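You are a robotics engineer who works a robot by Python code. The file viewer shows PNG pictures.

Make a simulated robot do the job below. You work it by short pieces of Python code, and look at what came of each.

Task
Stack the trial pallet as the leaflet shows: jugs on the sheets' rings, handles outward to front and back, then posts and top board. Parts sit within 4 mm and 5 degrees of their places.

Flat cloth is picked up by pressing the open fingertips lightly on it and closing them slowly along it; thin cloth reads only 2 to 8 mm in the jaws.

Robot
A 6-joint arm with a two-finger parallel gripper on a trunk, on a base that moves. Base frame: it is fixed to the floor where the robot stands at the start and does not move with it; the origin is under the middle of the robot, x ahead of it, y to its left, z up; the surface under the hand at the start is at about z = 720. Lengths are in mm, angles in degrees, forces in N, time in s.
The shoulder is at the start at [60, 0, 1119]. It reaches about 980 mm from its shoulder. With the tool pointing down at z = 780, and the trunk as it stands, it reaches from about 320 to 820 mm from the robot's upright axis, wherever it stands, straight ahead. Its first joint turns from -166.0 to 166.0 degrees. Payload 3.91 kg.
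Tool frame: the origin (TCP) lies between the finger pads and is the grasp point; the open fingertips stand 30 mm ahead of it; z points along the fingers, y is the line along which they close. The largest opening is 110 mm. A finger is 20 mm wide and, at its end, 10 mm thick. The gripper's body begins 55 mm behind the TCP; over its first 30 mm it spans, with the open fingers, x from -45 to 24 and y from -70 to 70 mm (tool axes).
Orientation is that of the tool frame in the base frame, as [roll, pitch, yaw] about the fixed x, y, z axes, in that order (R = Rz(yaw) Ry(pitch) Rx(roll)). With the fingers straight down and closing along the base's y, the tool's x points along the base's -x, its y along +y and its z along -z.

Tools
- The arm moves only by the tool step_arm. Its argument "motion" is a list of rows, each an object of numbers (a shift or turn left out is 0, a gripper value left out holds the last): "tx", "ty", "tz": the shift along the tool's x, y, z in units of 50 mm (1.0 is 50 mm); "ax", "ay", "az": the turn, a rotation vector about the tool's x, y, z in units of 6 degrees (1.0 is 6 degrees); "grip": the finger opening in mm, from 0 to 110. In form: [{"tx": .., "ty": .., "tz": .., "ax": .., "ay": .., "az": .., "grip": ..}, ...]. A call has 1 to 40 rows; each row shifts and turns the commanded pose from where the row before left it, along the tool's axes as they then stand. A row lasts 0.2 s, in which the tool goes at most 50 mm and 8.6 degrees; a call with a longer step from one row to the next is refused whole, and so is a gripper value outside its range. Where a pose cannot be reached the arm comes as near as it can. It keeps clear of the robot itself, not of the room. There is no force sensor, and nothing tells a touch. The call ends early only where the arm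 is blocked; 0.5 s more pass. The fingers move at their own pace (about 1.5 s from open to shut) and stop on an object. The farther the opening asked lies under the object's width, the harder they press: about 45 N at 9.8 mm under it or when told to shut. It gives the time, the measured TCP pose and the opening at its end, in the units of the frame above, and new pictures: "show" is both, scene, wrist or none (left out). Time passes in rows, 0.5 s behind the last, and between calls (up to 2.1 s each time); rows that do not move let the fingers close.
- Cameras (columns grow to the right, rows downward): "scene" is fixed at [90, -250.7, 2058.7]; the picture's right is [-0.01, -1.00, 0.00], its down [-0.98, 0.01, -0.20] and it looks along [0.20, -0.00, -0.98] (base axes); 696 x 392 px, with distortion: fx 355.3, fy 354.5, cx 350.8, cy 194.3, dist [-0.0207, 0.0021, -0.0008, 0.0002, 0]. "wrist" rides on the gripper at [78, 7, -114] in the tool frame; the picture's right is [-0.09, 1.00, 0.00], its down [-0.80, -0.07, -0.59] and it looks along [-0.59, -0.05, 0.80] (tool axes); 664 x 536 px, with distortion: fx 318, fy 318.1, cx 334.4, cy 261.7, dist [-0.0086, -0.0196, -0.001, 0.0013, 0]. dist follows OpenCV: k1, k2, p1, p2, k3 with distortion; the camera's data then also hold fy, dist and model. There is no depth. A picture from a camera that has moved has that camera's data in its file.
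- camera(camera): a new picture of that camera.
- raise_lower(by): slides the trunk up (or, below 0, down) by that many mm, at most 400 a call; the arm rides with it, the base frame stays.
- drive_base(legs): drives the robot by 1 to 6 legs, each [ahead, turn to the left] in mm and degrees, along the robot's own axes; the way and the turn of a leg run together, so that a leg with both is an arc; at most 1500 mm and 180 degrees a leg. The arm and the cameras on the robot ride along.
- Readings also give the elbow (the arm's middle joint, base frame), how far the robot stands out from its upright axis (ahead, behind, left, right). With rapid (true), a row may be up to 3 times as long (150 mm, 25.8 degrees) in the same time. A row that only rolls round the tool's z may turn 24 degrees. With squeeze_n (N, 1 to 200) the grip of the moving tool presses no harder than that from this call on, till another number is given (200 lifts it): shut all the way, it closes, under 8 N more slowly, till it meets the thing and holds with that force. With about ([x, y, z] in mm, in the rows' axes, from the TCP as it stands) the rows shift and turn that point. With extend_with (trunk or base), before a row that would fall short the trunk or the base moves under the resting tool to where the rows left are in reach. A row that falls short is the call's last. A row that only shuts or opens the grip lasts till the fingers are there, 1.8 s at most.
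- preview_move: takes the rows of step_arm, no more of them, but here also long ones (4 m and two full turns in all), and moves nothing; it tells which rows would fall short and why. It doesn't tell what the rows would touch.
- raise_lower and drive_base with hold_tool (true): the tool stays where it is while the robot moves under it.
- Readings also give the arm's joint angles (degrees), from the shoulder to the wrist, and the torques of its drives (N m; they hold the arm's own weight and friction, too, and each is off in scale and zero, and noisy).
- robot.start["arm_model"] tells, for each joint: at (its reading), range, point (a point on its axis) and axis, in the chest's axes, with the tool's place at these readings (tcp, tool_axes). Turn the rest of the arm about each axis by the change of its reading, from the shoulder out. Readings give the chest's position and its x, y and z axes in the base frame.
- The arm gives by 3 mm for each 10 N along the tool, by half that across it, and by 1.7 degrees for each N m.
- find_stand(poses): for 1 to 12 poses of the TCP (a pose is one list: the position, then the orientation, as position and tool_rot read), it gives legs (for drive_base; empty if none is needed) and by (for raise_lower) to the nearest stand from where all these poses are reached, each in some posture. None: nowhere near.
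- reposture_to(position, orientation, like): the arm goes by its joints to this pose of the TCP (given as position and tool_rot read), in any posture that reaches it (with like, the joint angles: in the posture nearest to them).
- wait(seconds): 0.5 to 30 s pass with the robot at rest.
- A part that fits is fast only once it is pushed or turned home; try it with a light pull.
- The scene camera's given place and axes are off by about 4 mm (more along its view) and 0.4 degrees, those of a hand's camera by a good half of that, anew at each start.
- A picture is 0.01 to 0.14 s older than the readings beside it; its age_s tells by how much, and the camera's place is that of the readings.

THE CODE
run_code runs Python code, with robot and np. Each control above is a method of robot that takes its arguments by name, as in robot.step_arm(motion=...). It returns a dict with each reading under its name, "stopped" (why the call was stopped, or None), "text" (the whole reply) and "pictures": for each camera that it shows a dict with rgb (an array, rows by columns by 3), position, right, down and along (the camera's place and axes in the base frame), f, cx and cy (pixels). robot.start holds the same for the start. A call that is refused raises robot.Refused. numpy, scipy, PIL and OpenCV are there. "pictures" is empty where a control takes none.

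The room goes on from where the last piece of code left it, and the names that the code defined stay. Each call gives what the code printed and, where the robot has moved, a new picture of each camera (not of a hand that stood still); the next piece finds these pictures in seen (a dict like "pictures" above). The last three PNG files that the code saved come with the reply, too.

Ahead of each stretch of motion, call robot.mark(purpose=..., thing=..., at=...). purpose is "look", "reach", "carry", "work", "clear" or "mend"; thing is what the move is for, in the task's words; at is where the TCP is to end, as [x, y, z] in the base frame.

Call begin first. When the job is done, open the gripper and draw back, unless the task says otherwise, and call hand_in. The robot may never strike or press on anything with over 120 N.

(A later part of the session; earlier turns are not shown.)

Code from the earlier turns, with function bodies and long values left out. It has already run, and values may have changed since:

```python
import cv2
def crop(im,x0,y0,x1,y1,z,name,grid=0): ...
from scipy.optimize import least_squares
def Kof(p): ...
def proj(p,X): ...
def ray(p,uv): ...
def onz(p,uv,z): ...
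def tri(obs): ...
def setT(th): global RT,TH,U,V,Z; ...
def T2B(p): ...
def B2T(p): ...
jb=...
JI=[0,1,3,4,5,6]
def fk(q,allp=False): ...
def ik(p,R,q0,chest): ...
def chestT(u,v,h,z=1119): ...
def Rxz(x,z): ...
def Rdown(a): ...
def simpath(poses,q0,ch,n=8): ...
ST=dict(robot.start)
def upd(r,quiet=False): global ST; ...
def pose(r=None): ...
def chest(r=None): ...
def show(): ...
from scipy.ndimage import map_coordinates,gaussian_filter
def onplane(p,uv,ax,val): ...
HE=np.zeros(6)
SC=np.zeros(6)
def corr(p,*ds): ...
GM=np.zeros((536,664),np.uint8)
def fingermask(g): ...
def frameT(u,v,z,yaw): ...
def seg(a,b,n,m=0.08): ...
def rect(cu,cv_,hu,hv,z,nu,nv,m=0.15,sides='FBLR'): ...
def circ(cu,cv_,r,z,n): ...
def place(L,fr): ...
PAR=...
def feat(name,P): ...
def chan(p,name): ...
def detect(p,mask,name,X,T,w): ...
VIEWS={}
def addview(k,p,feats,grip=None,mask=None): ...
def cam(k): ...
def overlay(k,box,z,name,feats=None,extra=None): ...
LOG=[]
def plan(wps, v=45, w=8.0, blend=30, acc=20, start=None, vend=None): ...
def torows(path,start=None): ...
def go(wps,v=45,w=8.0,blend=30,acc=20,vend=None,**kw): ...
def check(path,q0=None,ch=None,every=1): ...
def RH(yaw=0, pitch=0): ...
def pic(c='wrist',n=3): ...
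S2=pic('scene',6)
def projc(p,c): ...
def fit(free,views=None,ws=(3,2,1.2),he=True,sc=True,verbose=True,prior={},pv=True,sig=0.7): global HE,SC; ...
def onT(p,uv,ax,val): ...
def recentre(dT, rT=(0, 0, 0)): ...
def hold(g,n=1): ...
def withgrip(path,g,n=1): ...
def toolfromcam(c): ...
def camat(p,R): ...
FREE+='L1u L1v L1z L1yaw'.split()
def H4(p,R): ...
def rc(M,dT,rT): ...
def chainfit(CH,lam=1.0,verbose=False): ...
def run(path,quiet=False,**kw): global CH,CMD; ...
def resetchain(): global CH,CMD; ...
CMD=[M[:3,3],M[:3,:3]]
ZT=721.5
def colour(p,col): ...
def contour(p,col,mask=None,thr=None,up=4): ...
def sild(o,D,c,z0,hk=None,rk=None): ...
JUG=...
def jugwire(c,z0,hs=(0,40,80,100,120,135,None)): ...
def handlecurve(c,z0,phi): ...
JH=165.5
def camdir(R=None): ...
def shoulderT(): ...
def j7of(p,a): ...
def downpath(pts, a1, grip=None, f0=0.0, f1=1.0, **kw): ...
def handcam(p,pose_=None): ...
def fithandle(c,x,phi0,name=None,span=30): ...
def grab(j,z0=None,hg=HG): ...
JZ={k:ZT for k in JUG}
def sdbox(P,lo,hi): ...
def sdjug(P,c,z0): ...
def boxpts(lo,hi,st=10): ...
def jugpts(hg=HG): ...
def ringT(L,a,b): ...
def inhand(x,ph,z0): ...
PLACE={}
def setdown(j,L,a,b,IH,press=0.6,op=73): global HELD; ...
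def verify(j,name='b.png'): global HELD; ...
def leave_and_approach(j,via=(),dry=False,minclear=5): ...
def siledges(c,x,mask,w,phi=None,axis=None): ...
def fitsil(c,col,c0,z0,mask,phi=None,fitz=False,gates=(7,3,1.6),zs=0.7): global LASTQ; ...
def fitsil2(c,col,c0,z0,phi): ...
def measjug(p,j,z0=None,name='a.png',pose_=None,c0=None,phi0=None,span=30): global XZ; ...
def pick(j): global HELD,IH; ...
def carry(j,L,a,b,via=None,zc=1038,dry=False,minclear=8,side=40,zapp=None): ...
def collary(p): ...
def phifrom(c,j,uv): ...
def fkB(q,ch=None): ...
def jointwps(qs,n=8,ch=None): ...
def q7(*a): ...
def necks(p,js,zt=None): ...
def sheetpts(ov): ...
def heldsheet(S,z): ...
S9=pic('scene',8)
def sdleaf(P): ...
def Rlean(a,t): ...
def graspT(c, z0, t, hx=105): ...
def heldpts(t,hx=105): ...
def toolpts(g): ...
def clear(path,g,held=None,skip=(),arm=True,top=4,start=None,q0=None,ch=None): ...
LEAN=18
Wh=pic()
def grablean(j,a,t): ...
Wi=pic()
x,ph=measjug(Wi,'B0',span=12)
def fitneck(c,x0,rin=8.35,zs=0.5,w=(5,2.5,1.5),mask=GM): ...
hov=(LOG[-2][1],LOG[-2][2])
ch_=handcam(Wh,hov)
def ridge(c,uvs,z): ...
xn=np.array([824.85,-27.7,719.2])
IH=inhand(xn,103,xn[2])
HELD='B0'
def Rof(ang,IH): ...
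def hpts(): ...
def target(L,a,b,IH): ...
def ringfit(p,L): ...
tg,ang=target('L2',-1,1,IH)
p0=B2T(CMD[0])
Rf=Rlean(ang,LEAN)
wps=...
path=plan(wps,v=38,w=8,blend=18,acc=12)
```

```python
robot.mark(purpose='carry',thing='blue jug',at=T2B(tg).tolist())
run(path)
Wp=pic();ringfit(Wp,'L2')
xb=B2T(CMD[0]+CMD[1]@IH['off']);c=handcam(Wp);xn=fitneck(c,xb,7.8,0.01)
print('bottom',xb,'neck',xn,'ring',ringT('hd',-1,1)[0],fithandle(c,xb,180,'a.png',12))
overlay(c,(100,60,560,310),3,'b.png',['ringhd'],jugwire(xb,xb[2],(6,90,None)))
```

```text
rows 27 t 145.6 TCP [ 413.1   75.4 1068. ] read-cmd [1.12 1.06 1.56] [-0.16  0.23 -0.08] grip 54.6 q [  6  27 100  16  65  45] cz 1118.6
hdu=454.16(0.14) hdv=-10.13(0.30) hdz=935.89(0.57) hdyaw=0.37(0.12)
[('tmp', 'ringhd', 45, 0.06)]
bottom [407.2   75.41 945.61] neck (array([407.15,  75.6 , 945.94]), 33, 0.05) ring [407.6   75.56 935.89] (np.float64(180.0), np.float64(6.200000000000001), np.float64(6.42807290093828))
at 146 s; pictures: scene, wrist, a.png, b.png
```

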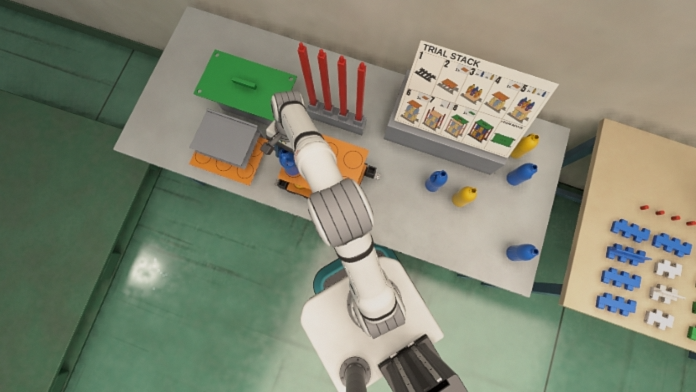

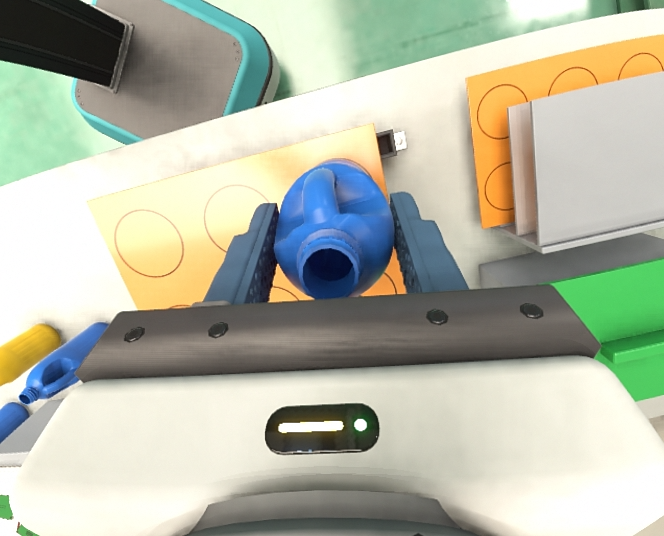

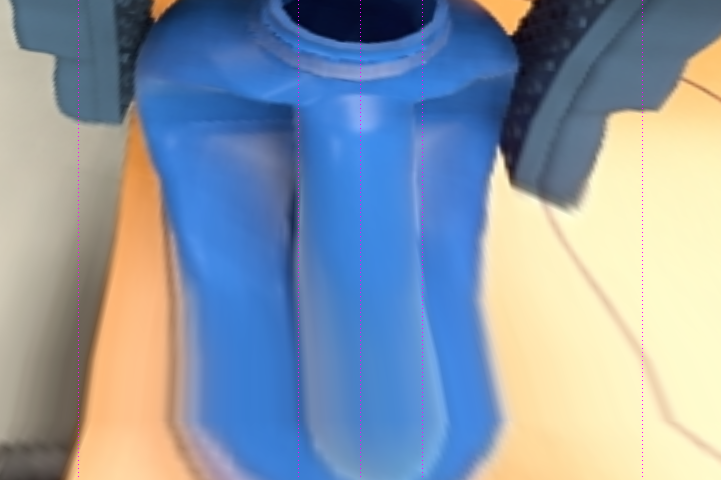

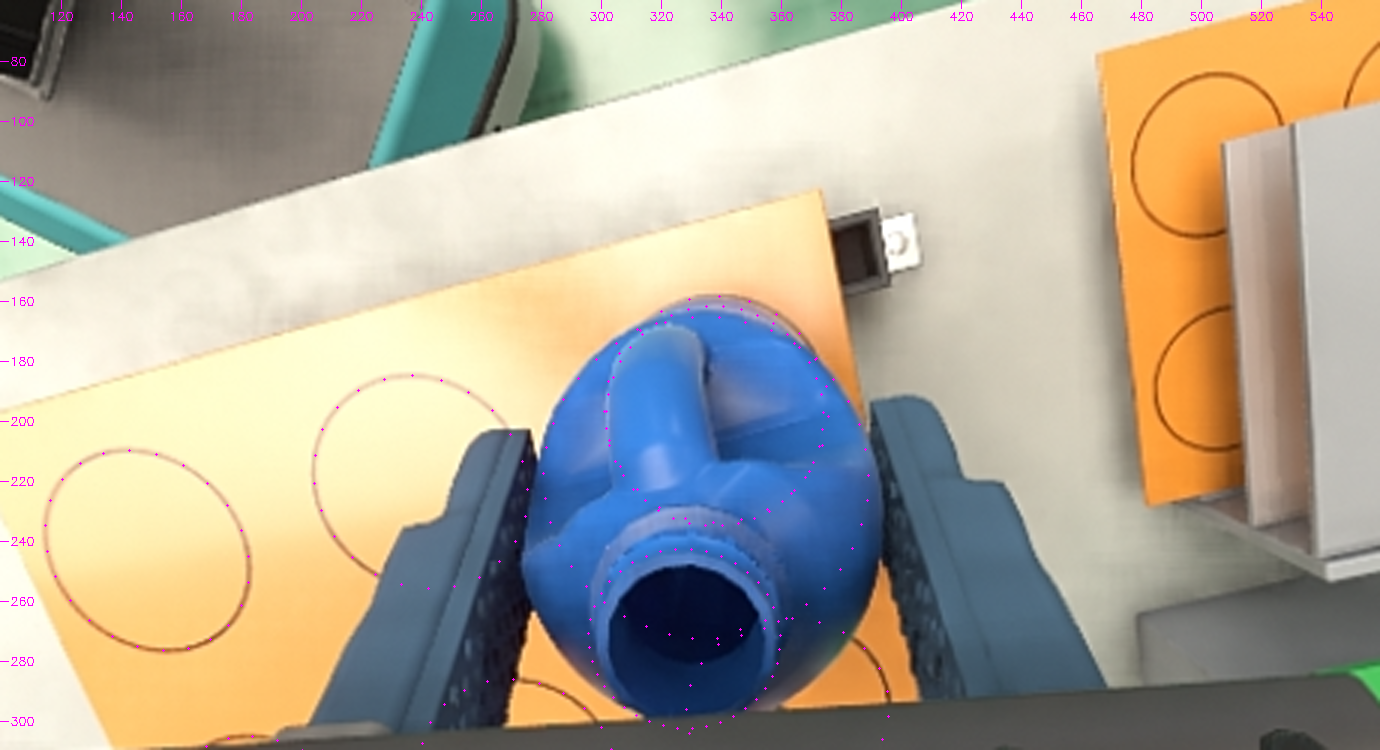

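```python
addview('W10',Wp,['ringL2','edgeL2:FL','rings3','edges3:FR'])
m=VIEWS['W10']['m'];cv2.fillConvexPoly(m,cv2.convexHull(proj(handcam(Wp),hpts()@CMD[1].T+CMD[0]).astype(np.int32)),1);cv2.fillPoly(m,[np.array([(504,103),(664,68),(664,300),(510,260)])],1)
addview('S9',S9,['ringL2'])
FREE+='L2u L2v L2z L2yaw'.split()
fit(FREE,ws=(2.5,1.2));print(VIEWS['W10']['d'])
def setdown(j,L,a,b,IH,press=0.6,op=70.5):
    global HELD
    r=ringT('hd',a,b)[0];r1,r2=ringT(L,a,b);r=r+np.r_[((r2-r1)/2)[:2],0]
    ang=(0 if a>0 else 180)+PAR['hdyaw']+(PAR['pyaw']-PAR[L+'yaw'])/2-IH['dphi'];R=Rof(ang,IH)
    p=T2B(r)-R@IH['off'];print('correction',B2T(p-CMD[0]),round((ang-camdir()+180)%360-180,2))
    assert np.linalg.norm((p-CMD[0])[:2])<6
    path=plan([(p+3*Z,R),(p-press*Z,R)],v=6,acc=5,blend=1)
    run(withgrip(path,op));HELD=None
    JUG[j]=np.r_[((r1+r2)/2)[:2],0 if a>0 else 180];JZ[j]=PAR[L+'z'];PLACE[j]=(L,a,b)
ringfit(Wp,'L2')
IH['off'][0]+=0.5
setdown('B0','L2',-1,1,IH)
Wv=pic();ringfit(Wv,'L2');c=handcam(Wv);r=ringT('hd',-1,1)[0];xn=fitneck(c,r,7.8,30)[0];xs=fitsil(c,'B',r,r[2],fingermask(70),180,False,(3,2,1.5))
print('neck-ring',xn-r,'sil-ring',xs[0]-r,xs[1:],fithandle(c,xn,180,'a.png',12))
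overlay(c,(230,100,440,310),5,'b.png',['ringhd'],jugwire(r,r[2],(6,90,None)))
```

```text
pu=452.33(0.97) pv=-11.07(1.00) pz=766.07(1.23) pyaw=0.35(0.08) sL=100.92(0.28) a1=43.07(0.15) a2=109.82(0.25) sw=15.38(0.09) su=79.77(0.29) sv=148.00(0.30) so=15.91(0.10) sz=7.90(0.67) hu=94.85(0.22) hv=125.15(0.29) ru=46.02(0.11) rv=86.01(0.18) rr=30.46(0.07) s1u=417.04(0.88) s1v=373.95(1.22) s1z=863.32(0.96) s1yaw=0.26(0.08) bu=652.46(1.31) bv=375.43(1.40) bz=873.66(1.45) byaw=0.28(0.16) bhu=96.58(0.40) bhv=165.34(0.51) bhr=7.18(0.45) s2u=417.21(0.89) s2v=373.96(1.22) s2z=816.13(0.99) s2yaw=0.22(0.12) s3u=417.14(0.88) s3v=373.93(1.22) s3z=769.05(1.04) s3yaw=0.23(0.10) L1u=452.12(0.99) L1v=-11.34(1.05) L1z=768.76(1.14) L1yaw=0.06(0.10) L2u=453.20(0.98) L2v=-10.11(1.00) L2z=937.71(1.30) L2yaw=0.29(0.12)
HE [ 0.12  0.46 -0.54 -0.21 -0.01 -0.01] [0.93 0.78 1.09 0.08 0.05 0.05] SC [-1.85  1.58 -1.25 -0.01  0.27 -0.21]
[ 0.51  0.41 -0.39  0.01  0.05  0.01]
hdu=453.94(0.14) hdv=-10.15(0.30) hdz=936.32(0.57) hdyaw=0.38(0.12)
[('tmp', 'ringhd', 45, 0.06)]
correction [ 0.05 -0.49 -9.45] 0.1
  rows 4 t 147.0 TCP [ 412.79   74.22 1057.8 ] read-cmd [0.41 0.09 1.1 ] [-0.01 -0.1   0.08] grip 70.6 q [  6  28 101  16  63  44] cz 1118.6
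hdu=453.22(0.14) hdv=-9.68(0.32) hdz=937.44(0.57) hdyaw=0.24(0.13)
[('tmp', 'ringhd', 43, 0.07)]
neck-ring [-0.82 -1.44  0.  ] sil-ring [ 0.   -1.59  0.  ] (76, 0.14770137220963164) (np.float64(181.25), np.float64(6.800000000000002), np.float64(5.668464267892201))
at 147 s; pictures: scene, wrist, a.png, b.png
```

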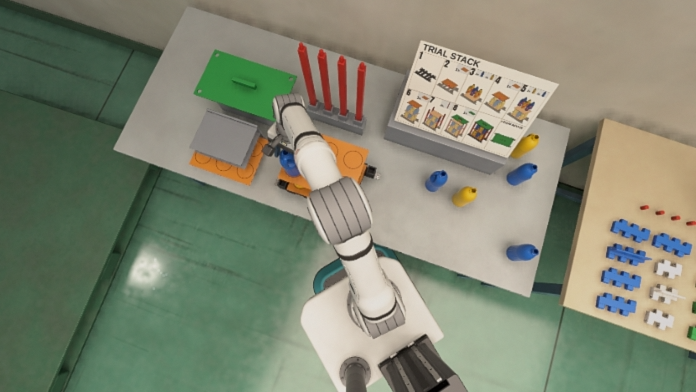

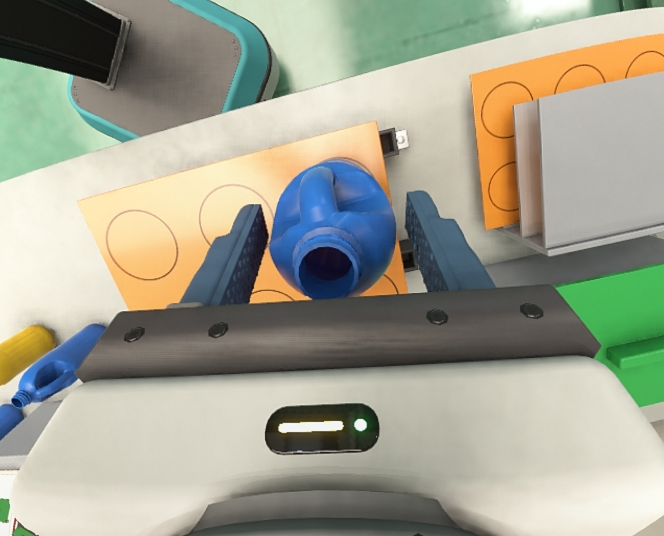

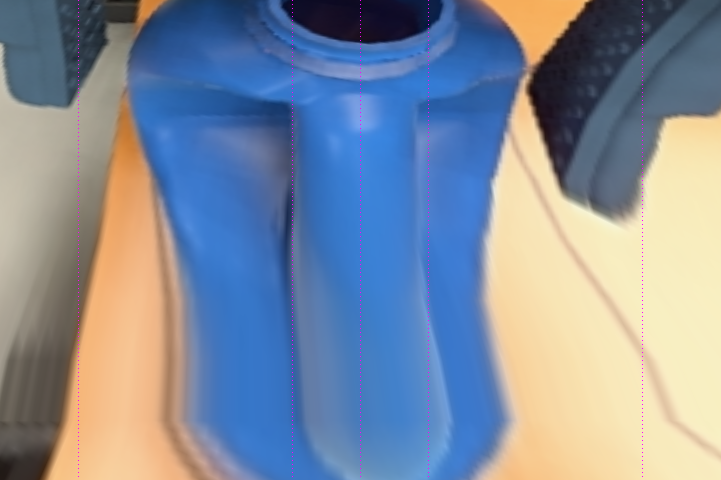

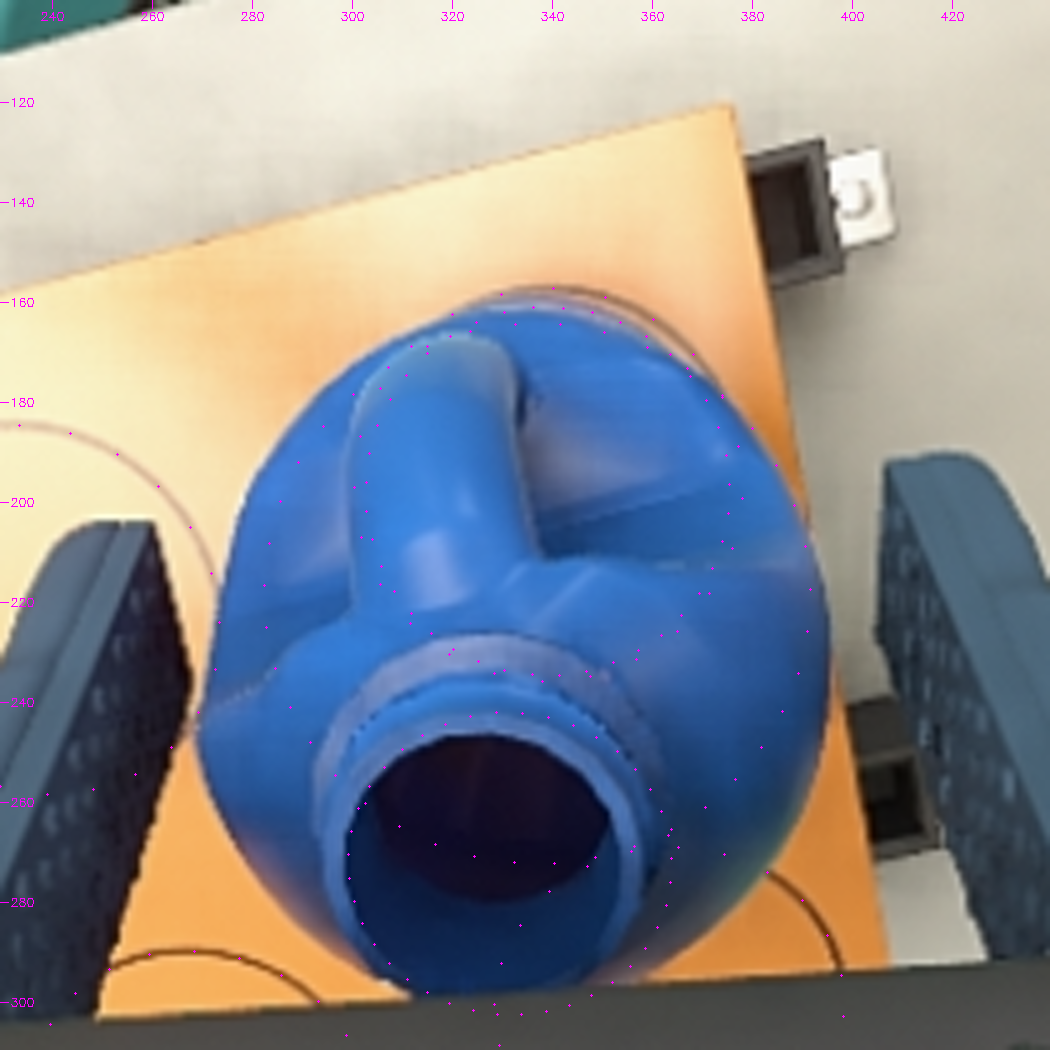

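```python
c=JUG['Y0'];print(c, B2T(onz(corr(S2,SC),jb['Y0'][1],ZT+164)),B2T(onz(corr(S2,SC),jb['B4'][1],ZT+164)),B2T(onz(corr(S2,SC),jb['B5'][1],ZT+164)),JUG['B5'])
for t in(20,24,28):
  for a in(15,25,35):
    g=graspT([c[0],c[1],a],ZT,t);R=Rlean(a,t);q,e=ik(T2B(g),R,q7(85,75,40,20,70,120),chest())
    print(t,a,q[JI].round(),round(e,1),end=' ');clear([(T2B(g+[0,0,z]),R,None) for z in(150,120,90,60,30,0)],74,start=(T2B(g+[0,0,180]),R),q0=q,top=4,skip=('Y0',))
```

```text
[ 814. -666.   25.] [ 814.23 -668.28  885.5 ] [ 703.54 -690.39  885.5 ] [ 423.07 -763.38  885.5 ] [ 425.42 -761.38  -78.  ]
20 15 [ 81.  78.  38.  18.  51. 125.] 0.0 clear [(11.2, 'body', 'leaf', 3.5), (12.4, 'fing', 'stand', 5.5), (14.4, 'fing', 'leaf', 1.0), (23.1, 'body', 'B4', 6.0)]
20 25 [ 82.  82.  31.  20.  57. 115.] 0.0 clear [(14.6, 'fing', 'stand', 5.5), (14.8, 'body', 'leaf', 4.0), (16.6, 'fing', 'leaf', 1.5), (20.8, 'body', 'B4', 6.0)]
20 35 [ 82.  90.  14.  20.  69. 108.] 0.0 clear [(15.3, 'body', 'B4', 6.0), (17.0, 'fing', 'stand', 4.5), (19.0, 'fing', 'leaf', 0.5), (19.9, 'body', 'leaf', 4.5)]
24 15 [ 82.  76.  44.  24.  46. 119.] 0.0 clear [(12.5, 'body', 'leaf', 3.5), (12.7, 'fing', 'stand', 5.5), (14.7, 'fing', 'leaf', 1.5), (17.7, 'body', 'B4', 6.0)]
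24 25 [ 82.  79.  36.  25.  53. 110.] 0.0 clear [(14.8, 'fing', 'stand', 4.5), (15.2, 'body', 'B4', 6.0), (16.8, 'fing', 'leaf', 0.5), (16.9, 'body', 'leaf', 4.0)]
24 35 [ 83.  85.  24.  25.  63. 103.] 0.0 clear [(10.6, 'body', 'B4', 6.0), (16.5, 'fing', 'stand', 4.5), (18.5, 'fing', 'leaf', 0.5), (22.8, 'body', 'leaf', 4.5)]
28 15 [ 82.  75.  48.  31.  42. 113.] 0.0 clear [(12.9, 'body', 'B4', 6.0), (12.9, 'fing', 'stand', 6.0), (13.8, 'body', 'leaf', 4.0), (14.9, 'fing', 'leaf', 2.0)]
28 25 [ 83.  78.  41.  31.  50. 104.] 0.0 clear [(10.1, 'body', 'B4', 6.0), (14.5, 'fing', 'stand', 5.0), (16.5, 'fing', 'leaf', 0.5), (19.1, 'body', 'leaf', 4.5)]
28 35 [84. 83. 29. 30. 60. 98.] 0.0 clear [(5.2, 'body', 'B4', 6.0), (16.1, 'fing', 'stand', 5.0), (18.1, 'fing', 'leaf', 0.5), (25.7, 'body', 'leaf', 4.5)]
at 147 s; pictures: none, as the robot has not moved
```

```python
LEAN=22;a=24;g=graspT([c[0],c[1],a],ZT,LEAN);p0=B2T(CMD[0]);a0=camdir()%360
pts=[(p0[0],p0[1],1150),(450,0,1165),(540,-330,1110),(690,-660,1020),(790,-682,965),tuple(g+[0,0,92])]
angs=[a0,a0-15,a0-75,a+12,a,a];ts=[18,18,20,22,22,22]
wps=[(T2B(p),Rlean(an,t)) for p,an,t in zip(pts,angs,ts)]
path=plan(wps,v=45,w=8.3,blend=22,acc=15)
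path=[(p,R,(74 if i>=5 else None)) for i,(p,R,_) in enumerate(path)]
ok=check(path)[0];o=clear(path,73,top=8)
print(robot.preview_move(motion=torows(path))['text'])
assert ok and o[0][0]>5
robot.mark(purpose='reach',thing='yellow jug',at=T2B(g).tolist())
run(path)
Wh=pic();x,ph=measjug(Wh,'Y0');xn=fitneck(handcam(Wh),x,7.8,30);print(xn,fithandle(handcam(Wh),xn[0],ph,None,10))
overlay(handcam(Wh),(250,110,420,290),5,'b.png',[],np.vstack([jugwire(x,x[2],(6,90,128,None)),handlecurve(x,x[2],ph)]))
```

```text
check True rows 27 min [ 6. 12. 38. 15. 56. 45.] max [ 87.  71. 113.  26.  75. 116.] end [ 82.  71.  38.  21.  59. 116.] maxstep [ 6.  7. 11.  2.  5.  8.] 0.0
clear [(8.1, 'fing', 'B0', 0.5), (15.1, 'body', 'B0', 0.5), (17.0, 'fing', 'leaf', 27.0), (20.7, 'body', 'leaf', 27.0), (29.0, 'fing', 'Y0', 27.0), (37.0, 'cam', 'leaf', 27.0), (45.1, 'fing', 'stand', 27.0), (61.2, 'cam', 'B0', 0.5)]
every row is in reach
  rows 27 t 152.9 TCP [ 810.4  -668.04  931.4 ] read-cmd [ 1.19  0.1  -0.08] [ 0.13 -0.05 -0.16] grip 74.5 q [ 82  72  38  21  59 116] cz 1118.6
Y0 centre [ 813.12 -667.37  720.7 ] 66 0.15 free z [ 813.2  -667.35  720.82] 0.16 phi 12.25 w 6.6 score 7.0
(array([ 812.94, -667.33,  720.71]), 47, 0.21) (np.float64(12.0), np.float64(6.600000000000001), np.float64(6.931659339930066))
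at 153 s; pictures: scene, wrist, a.png, b.png
```

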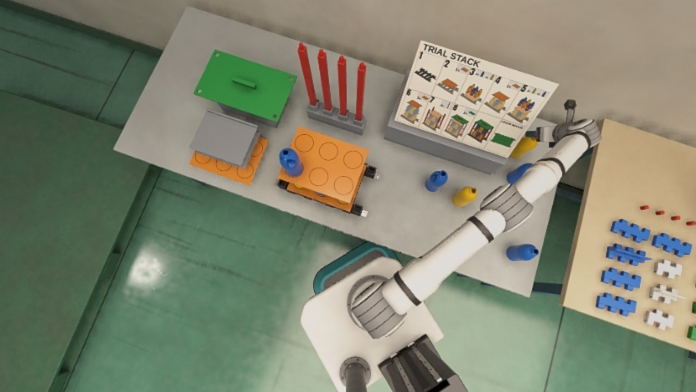

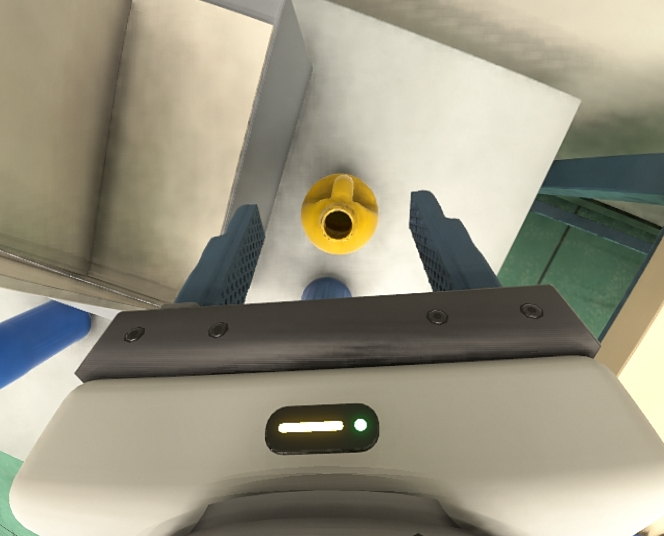

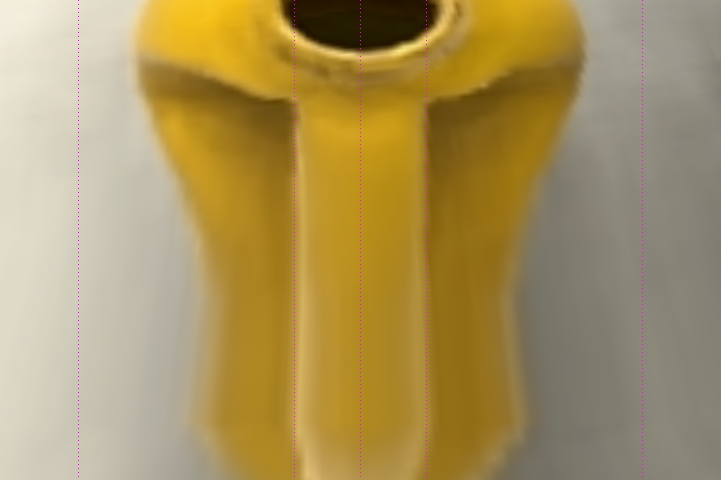

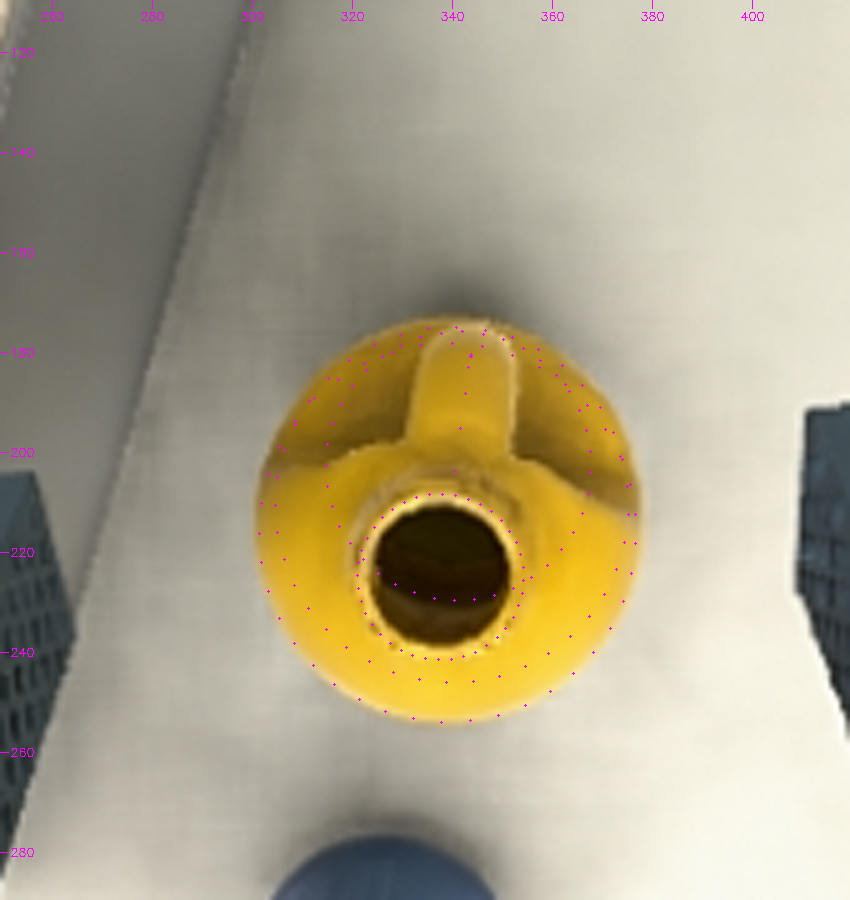

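```python
c=handcam(Wh)
print('stand foot',onT(c,[(312,66),(298.5,119),(265.3,232)],2,721.5),'top',onT(c,[(291,1),(250,133),(228,240)],2,860))
JUG['Y0']=np.array([813.05,-667.35,12.1])
grablean('Y0',18,LEAN)
Wi=pic();c=handcam(Wi);xn=fitneck(c,[813.05,-667.35,720.3],7.8,0.01);xn2=fitneck(c,[813.05,-667.35,720.3],7.8,30);print(xn,xn2,fitsil(c,'Y',xn2[0],720.3,fingermask(54),12,True,(2,1.5)))
x=(xn[0]+xn2[0])/2;ph=fithandle(c,x,12,'a.png',10);print(ph,inhand(x,ph[0],x[2]))
overlay(c,(230,100,440,310),5,'b.png',[],np.vstack([jugwire(x,x[2],(6,90,128,None))]))
```

```text
stand foot [[ 927.46 -596.12  721.5 ]
 [ 877.44 -598.44  721.5 ]
 [ 755.23 -598.94  721.5 ]] top [[ 919.89 -600.86  860.  ]
 [ 844.8  -598.23  860.  ]
 [ 775.19 -602.17  860.  ]]
check True rows 6 min [ 82.  71.  40.  21.  50. 117.] max [ 82.  78.  42.  22.  57. 120.] end [ 82.  78.  40.  22.  50. 119.] maxstep [0. 2. 2. 0. 4. 3.] 0.0
clear [(9.0, 'fing', 'Y0', 4.0), (9.6, 'body', 'Y0', 6.0), (14.2, 'fing', 'stand', 4.5), (14.3, 'body', 'leaf', 3.0), (16.1, 'fing', 'leaf', 1.5)]
every row is in reach
  rows 7 t 156.2 TCP [ 809.56 -669.52  839.4 ] read-cmd [ 1.5  -0.55 -0.08] [ 0.18 -0.26 -0.16] grip 54.2 q [ 82  78  39  22  50 119] cz 1118.6
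(array([ 813.3 , -667.33,  720.99]), 31, 0.07) (array([ 813.17, -667.31,  720.3 ]), 31, 0.07) (array([ 813.35, -667.4 ,  720.23]), 16, 0.06666832215331553)
(np.float64(11.25), np.float64(6.000000000000001), np.float64(6.8362852509310095)) {'off': array([-39.94,  -0.09, 112.02]), 'dphi': np.float64(-6.7600782693872645)}
at 156 s; pictures: scene, wrist, a.png, b.png
```

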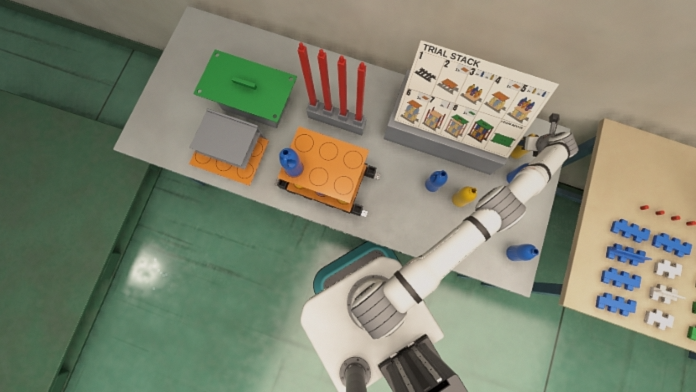

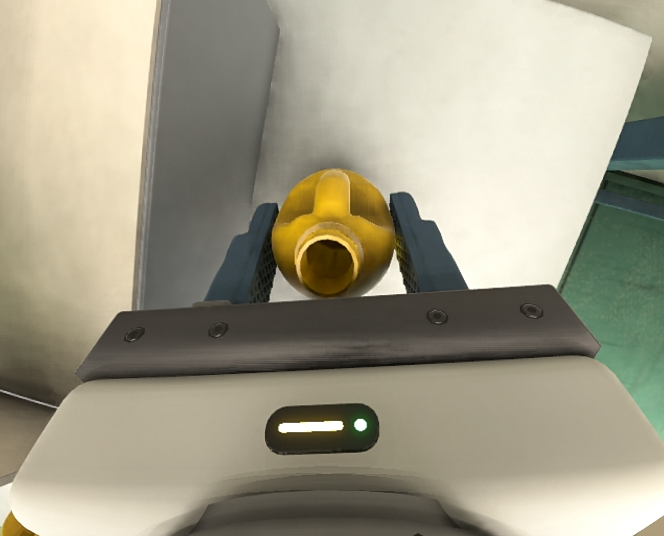

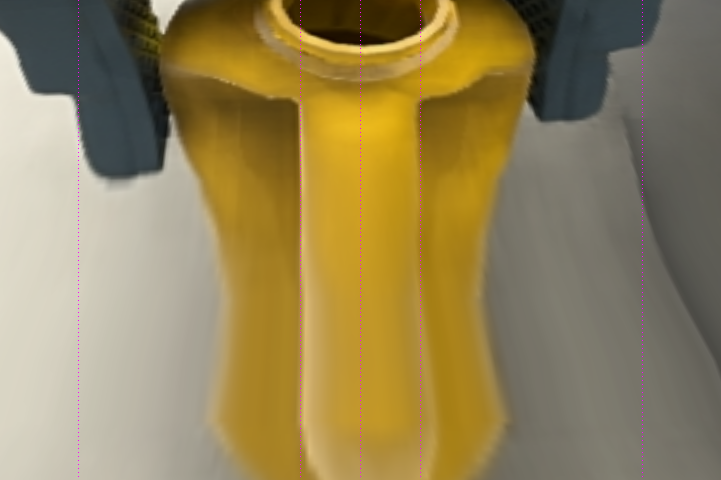

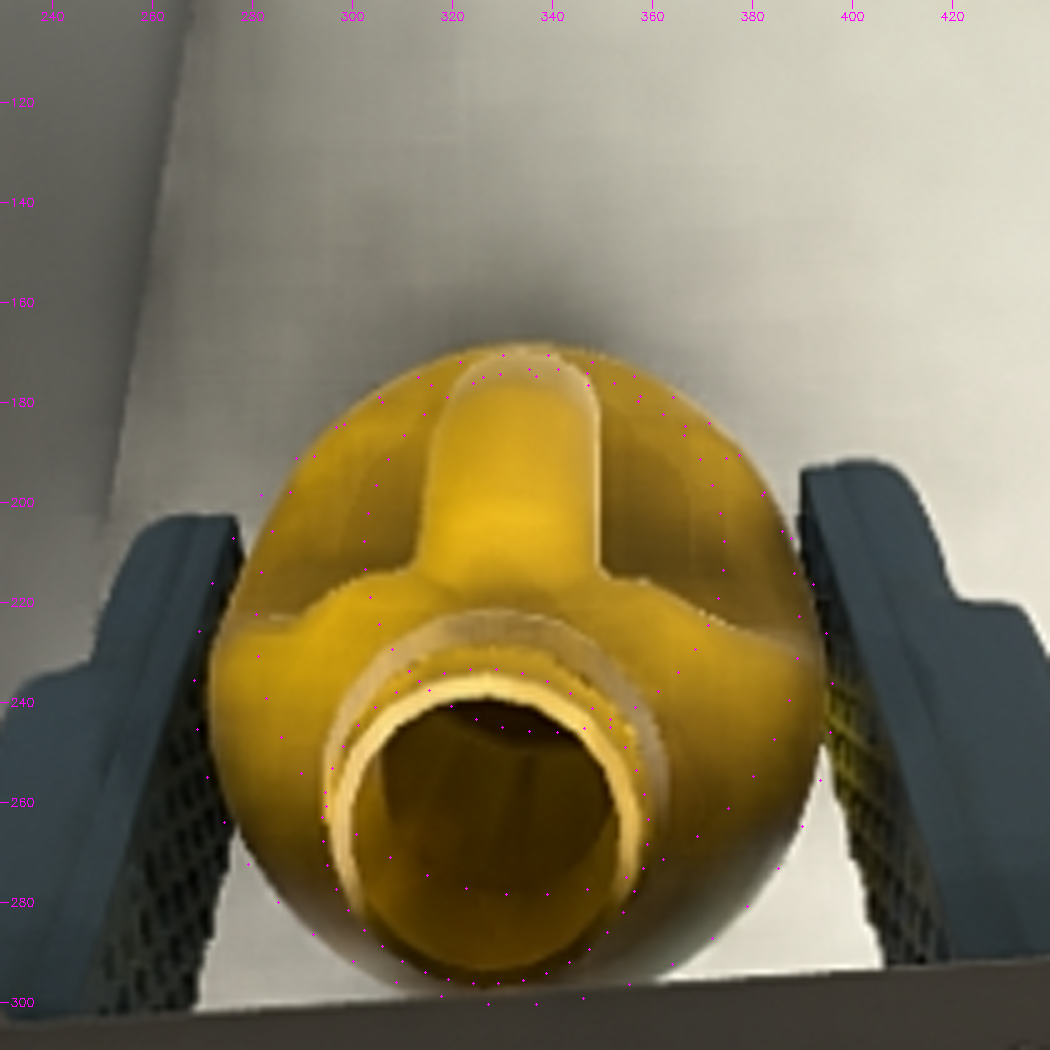

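```python
IH=inhand(x,11.5,x[2]);IH['t']=LEAN;HELD='Y0'
tg,ang=target('L2',-1,0,IH);print(tg,ang)
p0=B2T(CMD[0])
pts=[p0+[-3,-3,70],p0+[-22,-14,185],(700,-665,1055),(540,-380,1105),(tg[0]+15,tg[1]-90,1125),(tg[0],tg[1]-12,1105),tg+[0,0,35],tg+[0,0,9]]
angs=[18,18,32,105,ang-8,ang,ang,ang]
path=plan([(T2B(p),Rlean(an,LEAN)) for p,an in zip(pts,angs)],v=42,w=8.3,blend=20,acc=12)
ok=check(path)[0];o=clear(path,55,hpts(),skip=('Y0','table'),top=8)
print(robot.preview_move(motion=torows(path))['text'])
assert ok and o[0][0]>8
robot.mark(purpose='carry',thing='yellow jug',at=T2B(tg).tolist())
run(path)
Wp=pic();ringfit(Wp,'L2')
xb=B2T(CMD[0]+CMD[1]@IH['off']);c=handcam(Wp);xn=fitneck(c,xb,7.8,0.01)
print('bottom',xb,'neck',xn,'ring',ringT('hd',-1,0)[0],fithandle(c,xb,180,None,12))
overlay(c,(100,60,560,310),3,'b.png',['ringhd'],jugwire(xb,xb[2],(6,90,None)))
```

```text
[ 411.66  -10.18 1056.54] 186.82916919973783
check True rows 31 min [12. 13. 40. 11. 50. 24.] max [ 86.  77. 114.  25.  74. 121.] end [ 12.  24. 107.  12.  68.  25.] maxstep [ 5.  6. 10.  2.  3.  9.] 0.0
clear [(11.1, 'held', 'L2', 31.0), (14.5, 'body', 'leaf', 0.5), (14.6, 'fing', 'B0', 31.0), (21.4, 'body', 'B4', 0.5), (22.2, 'held', 'B3', 31.0), (23.6, 'fing', 'stand', 0.5), (25.8, 'body', 'B0', 31.0), (26.3, 'fing', 'leaf', 1.5)]
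every row is in reach
  rows 31 t 162.7 TCP [ 410.39   -8.66 1064.6 ] read-cmd [-1.26  1.52 -0.94] [-0.21  0.18 -0.15] grip 54.2 q [ 12  24 107  12  68  25] cz 1118.6
hdu=454.72(0.18) hdv=-10.07(0.43) hdz=938.37(0.90) hdyaw=0.57(0.12)
[('tmp', 'ringhd', 20, 0.05)]
bottom [406.57 -10.57 946.5 ] neck (array([406.2 , -10.32, 948.48]), 37, 0.08) ring [408.72 -10.53 938.37] (np.float64(178.0), np.float64(5.6000000000000005), np.float64(4.1920321558879))
at 163 s; pictures: scene, wrist, b.png
```

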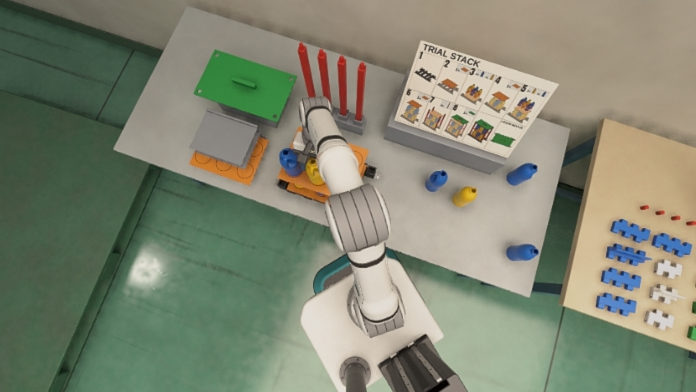

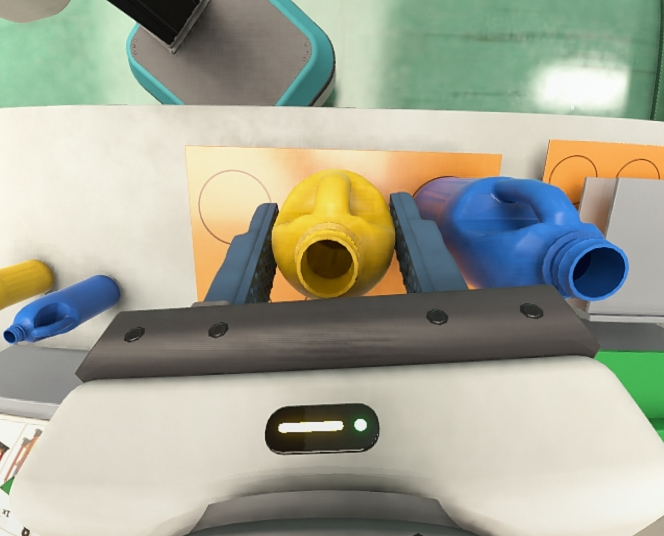

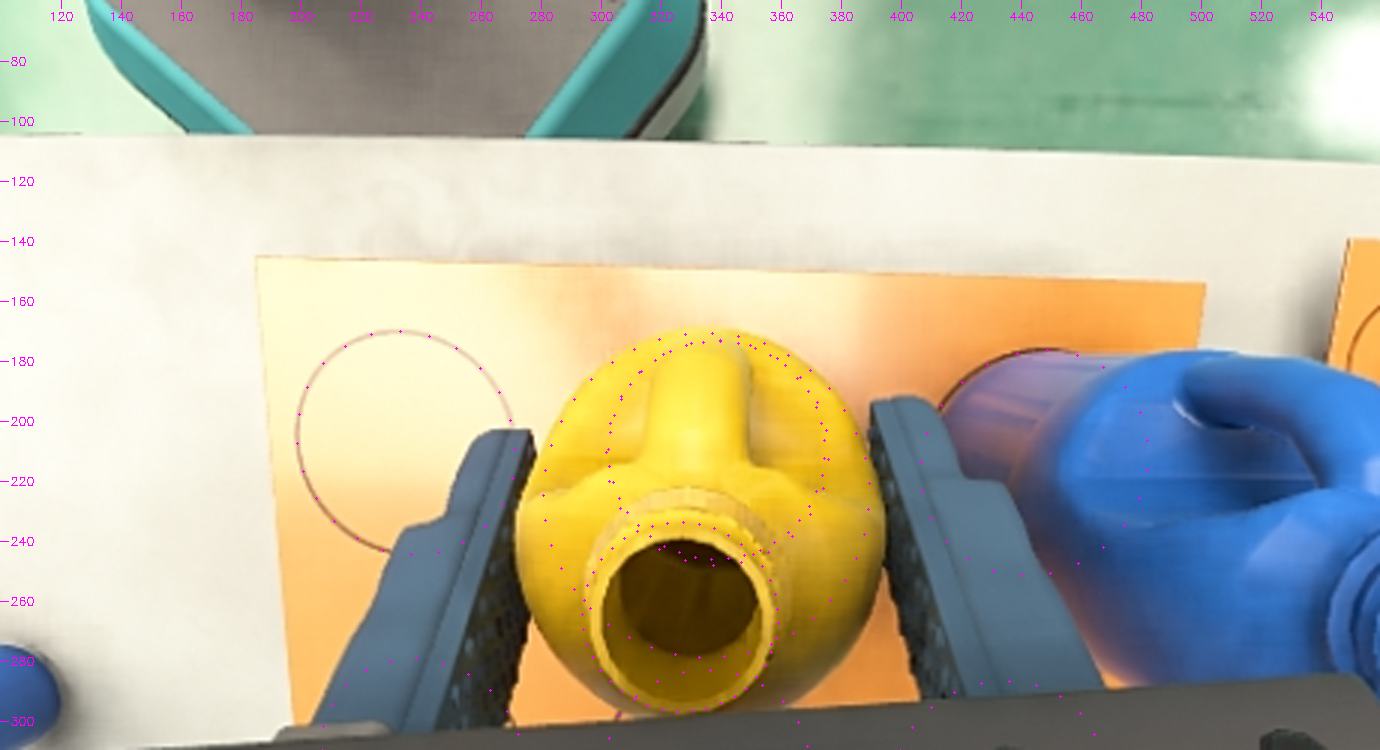

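```python
_chan=chan
def chan(p,name):
    if name[:4]=='edge':
        im=p['rgb'].astype(float);return np.clip((im[...,0]-im[...,2])*2.5,0,110)
    return _chan(p,name)
def ringfit(p,L,edges=True):
    VIEWS['tmp']=dict(p=corr(handcam(p),-HE),w=True,f=['ringhd']+(['edgehd'] if edges else []),m=fingermask(ST['grip_width']),d=np.zeros(6))
    for k in('pit','rol'):PAR.pop('hd'+k,None)
    for k in('u','v','z','yaw'):PAR['hd'+k]=PAR[L+k]
    m=VIEWS['tmp']['m'];c=handcam(p)
    for j in JUG:
        if JZ[j]>PAR[L+'z']-10 or j==HELD:
            X=jugwire(JUG[j],JZ[j],(0,40,90,110,130,None)) if j!=HELD else hpts()@CMD[1].T+CMD[0]
            uv=proj(c,X)
            if np.abs(uv).max()<3000:cv2.fillConvexPoly(m,cv2.convexHull(uv.astype(np.int32)),1)
    fit('hdu hdv hdz hdyaw'.split(),['tmp'],ws=(4,2,1.2),he=False,sc=False,pv=False);del VIEWS['tmp']
ringfit(Wp,'L2');print(ringT('hd',-1,0)[0])
def gradim(p):
    g=gaussian_filter(p['rgb'].astype(float).sum(-1),0.6);g=np.hypot(*np.gradient(g));return np.clip(g*9,0,255).astype(np.uint8)
def cmpgrip(a,b,name):
    o=np.stack([gradim(a),gradim(b),gradim(b)],-1);crop(o,250,100,420,305,5,name)
cmpgrip(Wi,Wp,'a.png')
```

```text
hdu=454.33(0.16) hdv=-9.31(0.29) hdz=939.85(0.56) hdyaw=0.77(0.11)
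[('tmp', 'ringhd', 19, 0.15), ('tmp', 'edgehd', 17, 0.48)]
[408.34  -9.93 939.85]
at 163 s; pictures: a.png
```

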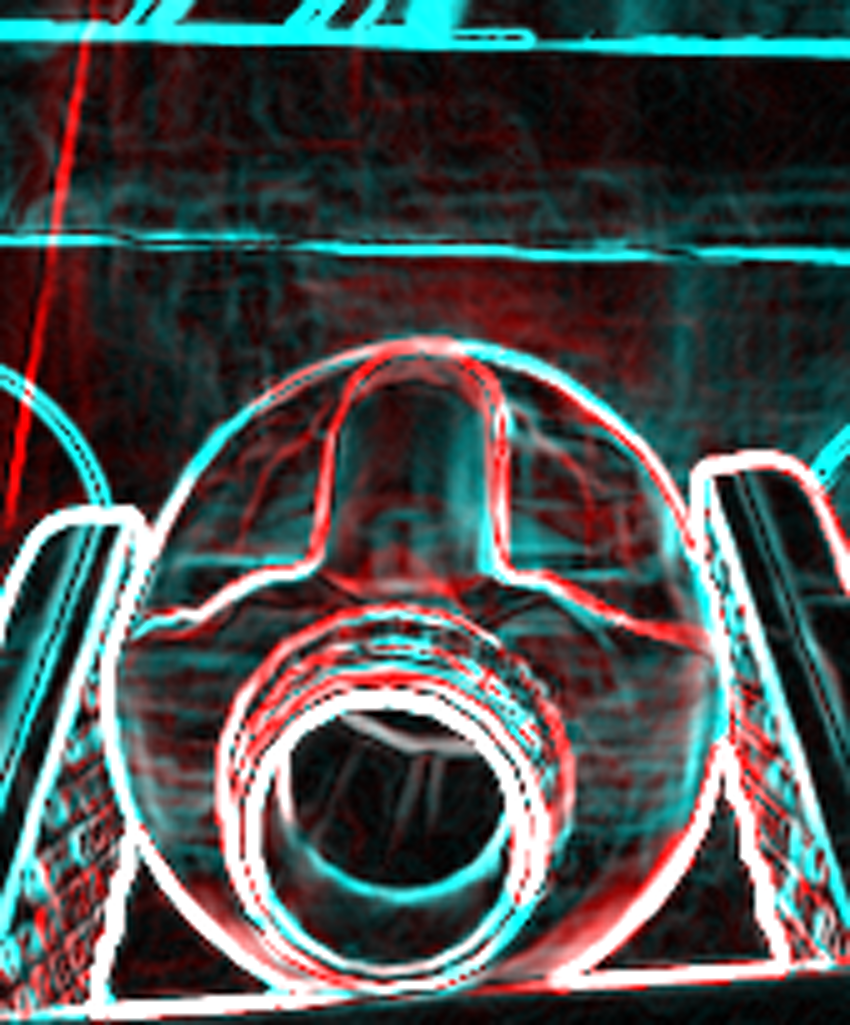

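```python
chan=_chan
def ringfit(p,L):
    VIEWS['tmp']=dict(p=corr(handcam(p),-HE),w=True,f=['ringhd'],m=fingermask(ST['grip_width']),d=np.zeros(6))
    for k in('pit','rol'):PAR.pop('hd'+k,None)
    for k in('u','v','z','yaw'):PAR['hd'+k]=PAR[L+k]
    m=VIEWS['tmp']['m'];c=handcam(p)
    for j in JUG:
        if JZ[j]>PAR[L+'z']-10 or j==HELD:
            X=jugwire(JUG[j],JZ[j],(0,40,90,110,130)) if j!=HELD else hpts()@CMD[1].T+CMD[0]
            uv=proj(c,X)
            if np.abs(uv).max()<3000:cv2.fillConvexPoly(m,cv2.convexHull(uv.astype(np.int32)),1)
    fit('hdu hdv hdz hdyaw'.split(),['tmp'],ws=(4,2,1.2),he=False,sc=False,pv=False,prior=dict(hdz=(PAR[L+'z']-0.4,1.2),hdyaw=(PAR[L+'yaw'],0.25)));del VIEWS['tmp']
ringfit(Wp,'L2')
setdown('Y0','L2',-1,0,IH)
Wv=pic();ringfit(Wv,'L2');c=handcam(Wv);r=ringT('hd',-1,0)[0];xn=fitneck(c,r,7.8,30)[0];xs=fitsil2(c,'Y',r,r[2],180)
print('neck-ring',xn-r,'sil-ring',xs[0]-r,xs[1:],fithandle(c,xn,180,'a.png',12))
cmpgrip(Wi,Wv,'b.png')
```

```text
hdu=454.87(0.23) hdv=-10.48(0.45) hdz=937.64(0.83) hdyaw=0.44(0.14)
[('tmp', 'ringhd', 20, 0.09)]
correction [ 1.85 -0.81 -8.86] 0.17
  rows 4 t 164.1 TCP [ 413.57  -10.04 1056.5 ] read-cmd [0.25 0.61 0.64] [-0.13  0.29  0.16] grip 70.2 q [ 13  25 108  12  68  24] cz 1118.6
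hdu=454.25(0.20) hdv=-9.38(0.42) hdz=937.25(0.89) hdyaw=0.25(0.12)
[('tmp', 'ringhd', 18, 0.03)]
neck-ring [ 0.26 -1.21  0.01] sil-ring [ 0.67 -1.11  0.  ] (48, 0.11412295116119253) (np.float64(180.5), np.float64(6.400000000000001), np.float64(4.284325848486965))
at 164 s; pictures: scene, wrist, a.png, b.png
```

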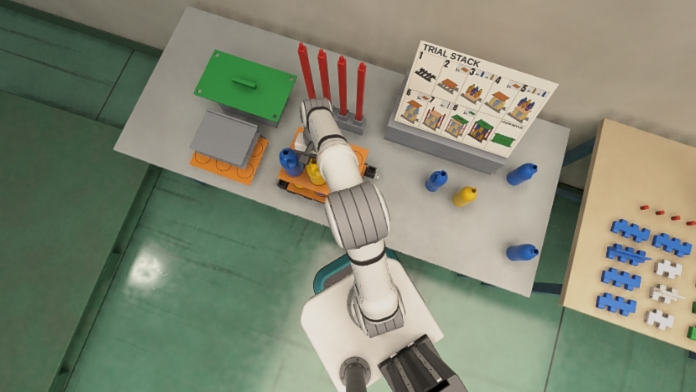

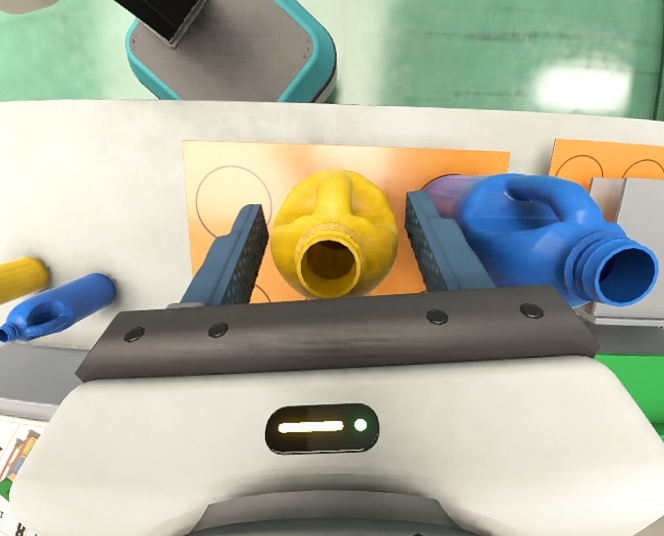

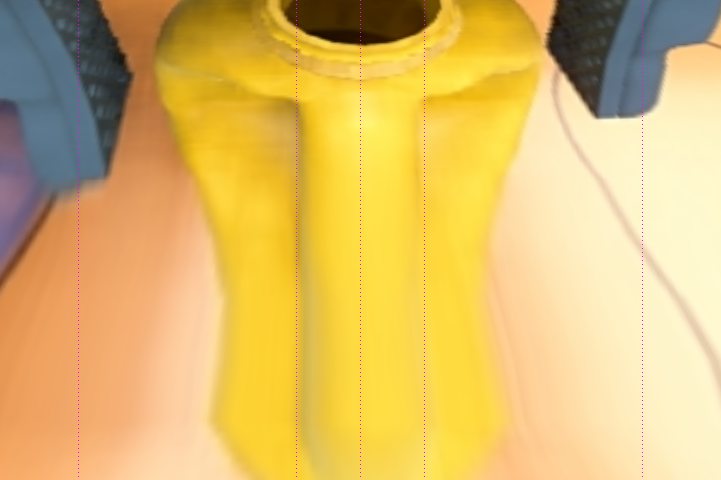

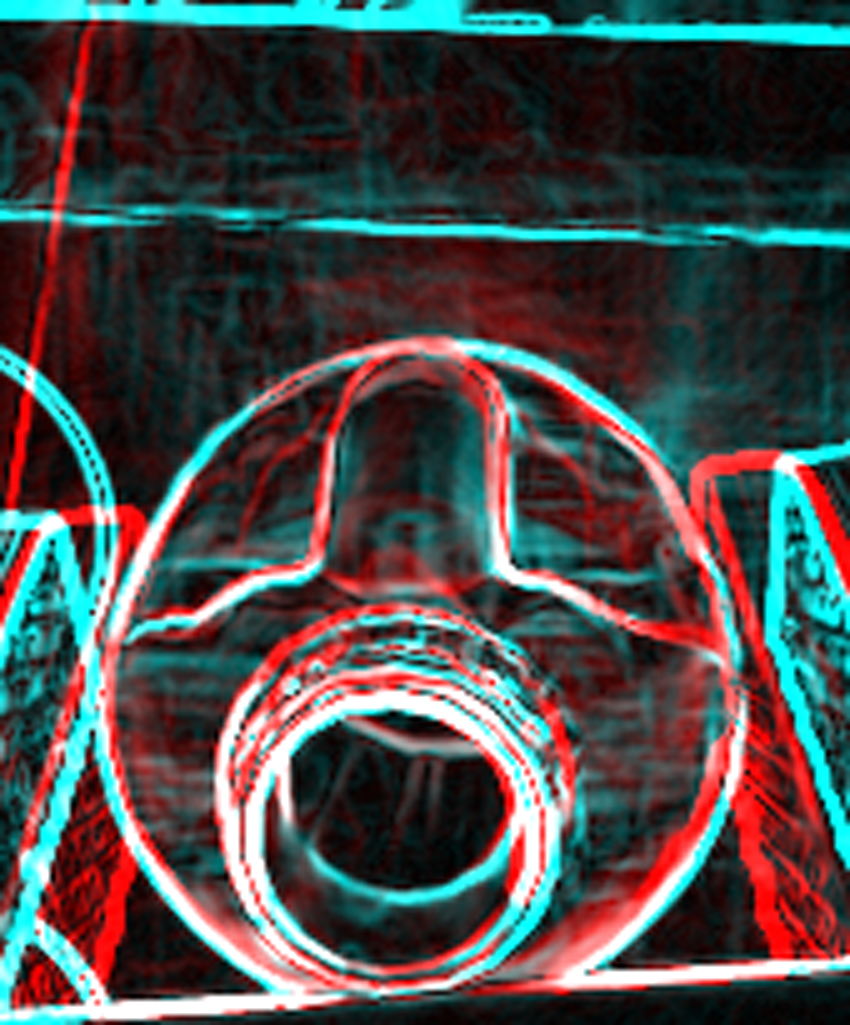

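```python
def curlean():return np.degrees(np.arcsin(np.clip(CMD[1][2,0],-1,1)))
def downpath(pts,a1,grip=None,f0=0.0,f1=1.0,t1=0,**kw):
    P=np.array([B2T(CMD[0])]+[np.array(p,float) for p in pts]);s_=shoulderT();t0=curlean()
    if abs(t0)<1:t0=0
    arm=np.degrees(np.unwrap(np.arctan2(P[:,1]-s_[1],P[:,0]-s_[0])));a0=camdir()
    j0=j7of(P[0],a0);j1=j7of(P[-1],a1);da=(arm[-1]-arm[0])-(j1-j0)
    S=np.r_[0,np.cumsum(np.linalg.norm(np.diff(P,axis=0),axis=1))];S/=S[-1]
    ss=np.unique(np.round(np.r_[S[1:],np.linspace(f0,f1,7)],5));ss=ss[ss>0];wps=[]
    for x in ss:
        f=np.clip((x-f0)/(f1-f0),0,1);wps.append((T2B([np.interp(x,S,P[:,k]) for k in range(3)]),Rlean(a0+da*f,t0+(t1-t0)*f),grip))
    return plan(wps,**kw)
Wh=leave_and_approach('B2',via=[(510,-240,1120)],minclear=4)
```

```text
check True rows 21 min [ 13.  10. 103.   0.  32.  25.] max [ 61.  34. 119.  12.  79. 104.] end [ 61.  34. 114.   0.  32. 104.] maxstep [4. 3. 3. 2. 5. 8.] 0.0
clear [(6.6, 'fing', 'Y0', 2.5), (7.0, 'fing', 'B0', 0.5), (15.2, 'body', 'Y0', 0.5), (23.8, 'body', 'B0', 0.5)]
  rows 21 t 168.9 TCP [ 573.35 -399.6   930.4 ] read-cmd [ 0.4  -2.58 -1.6 ] [ 0.09 -0.04  0.3 ] grip 80.1 q [ 62  34 114   0  32 103] cz 1118.6
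B2 centre [ 572.61 -393.69  720.7 ] 100 0.27 free z [ 572.63 -393.68  720.64] 0.25 phi 71.0 w 6.4 score 7.5
at 169 s; pictures: scene, wrist, a.png
```

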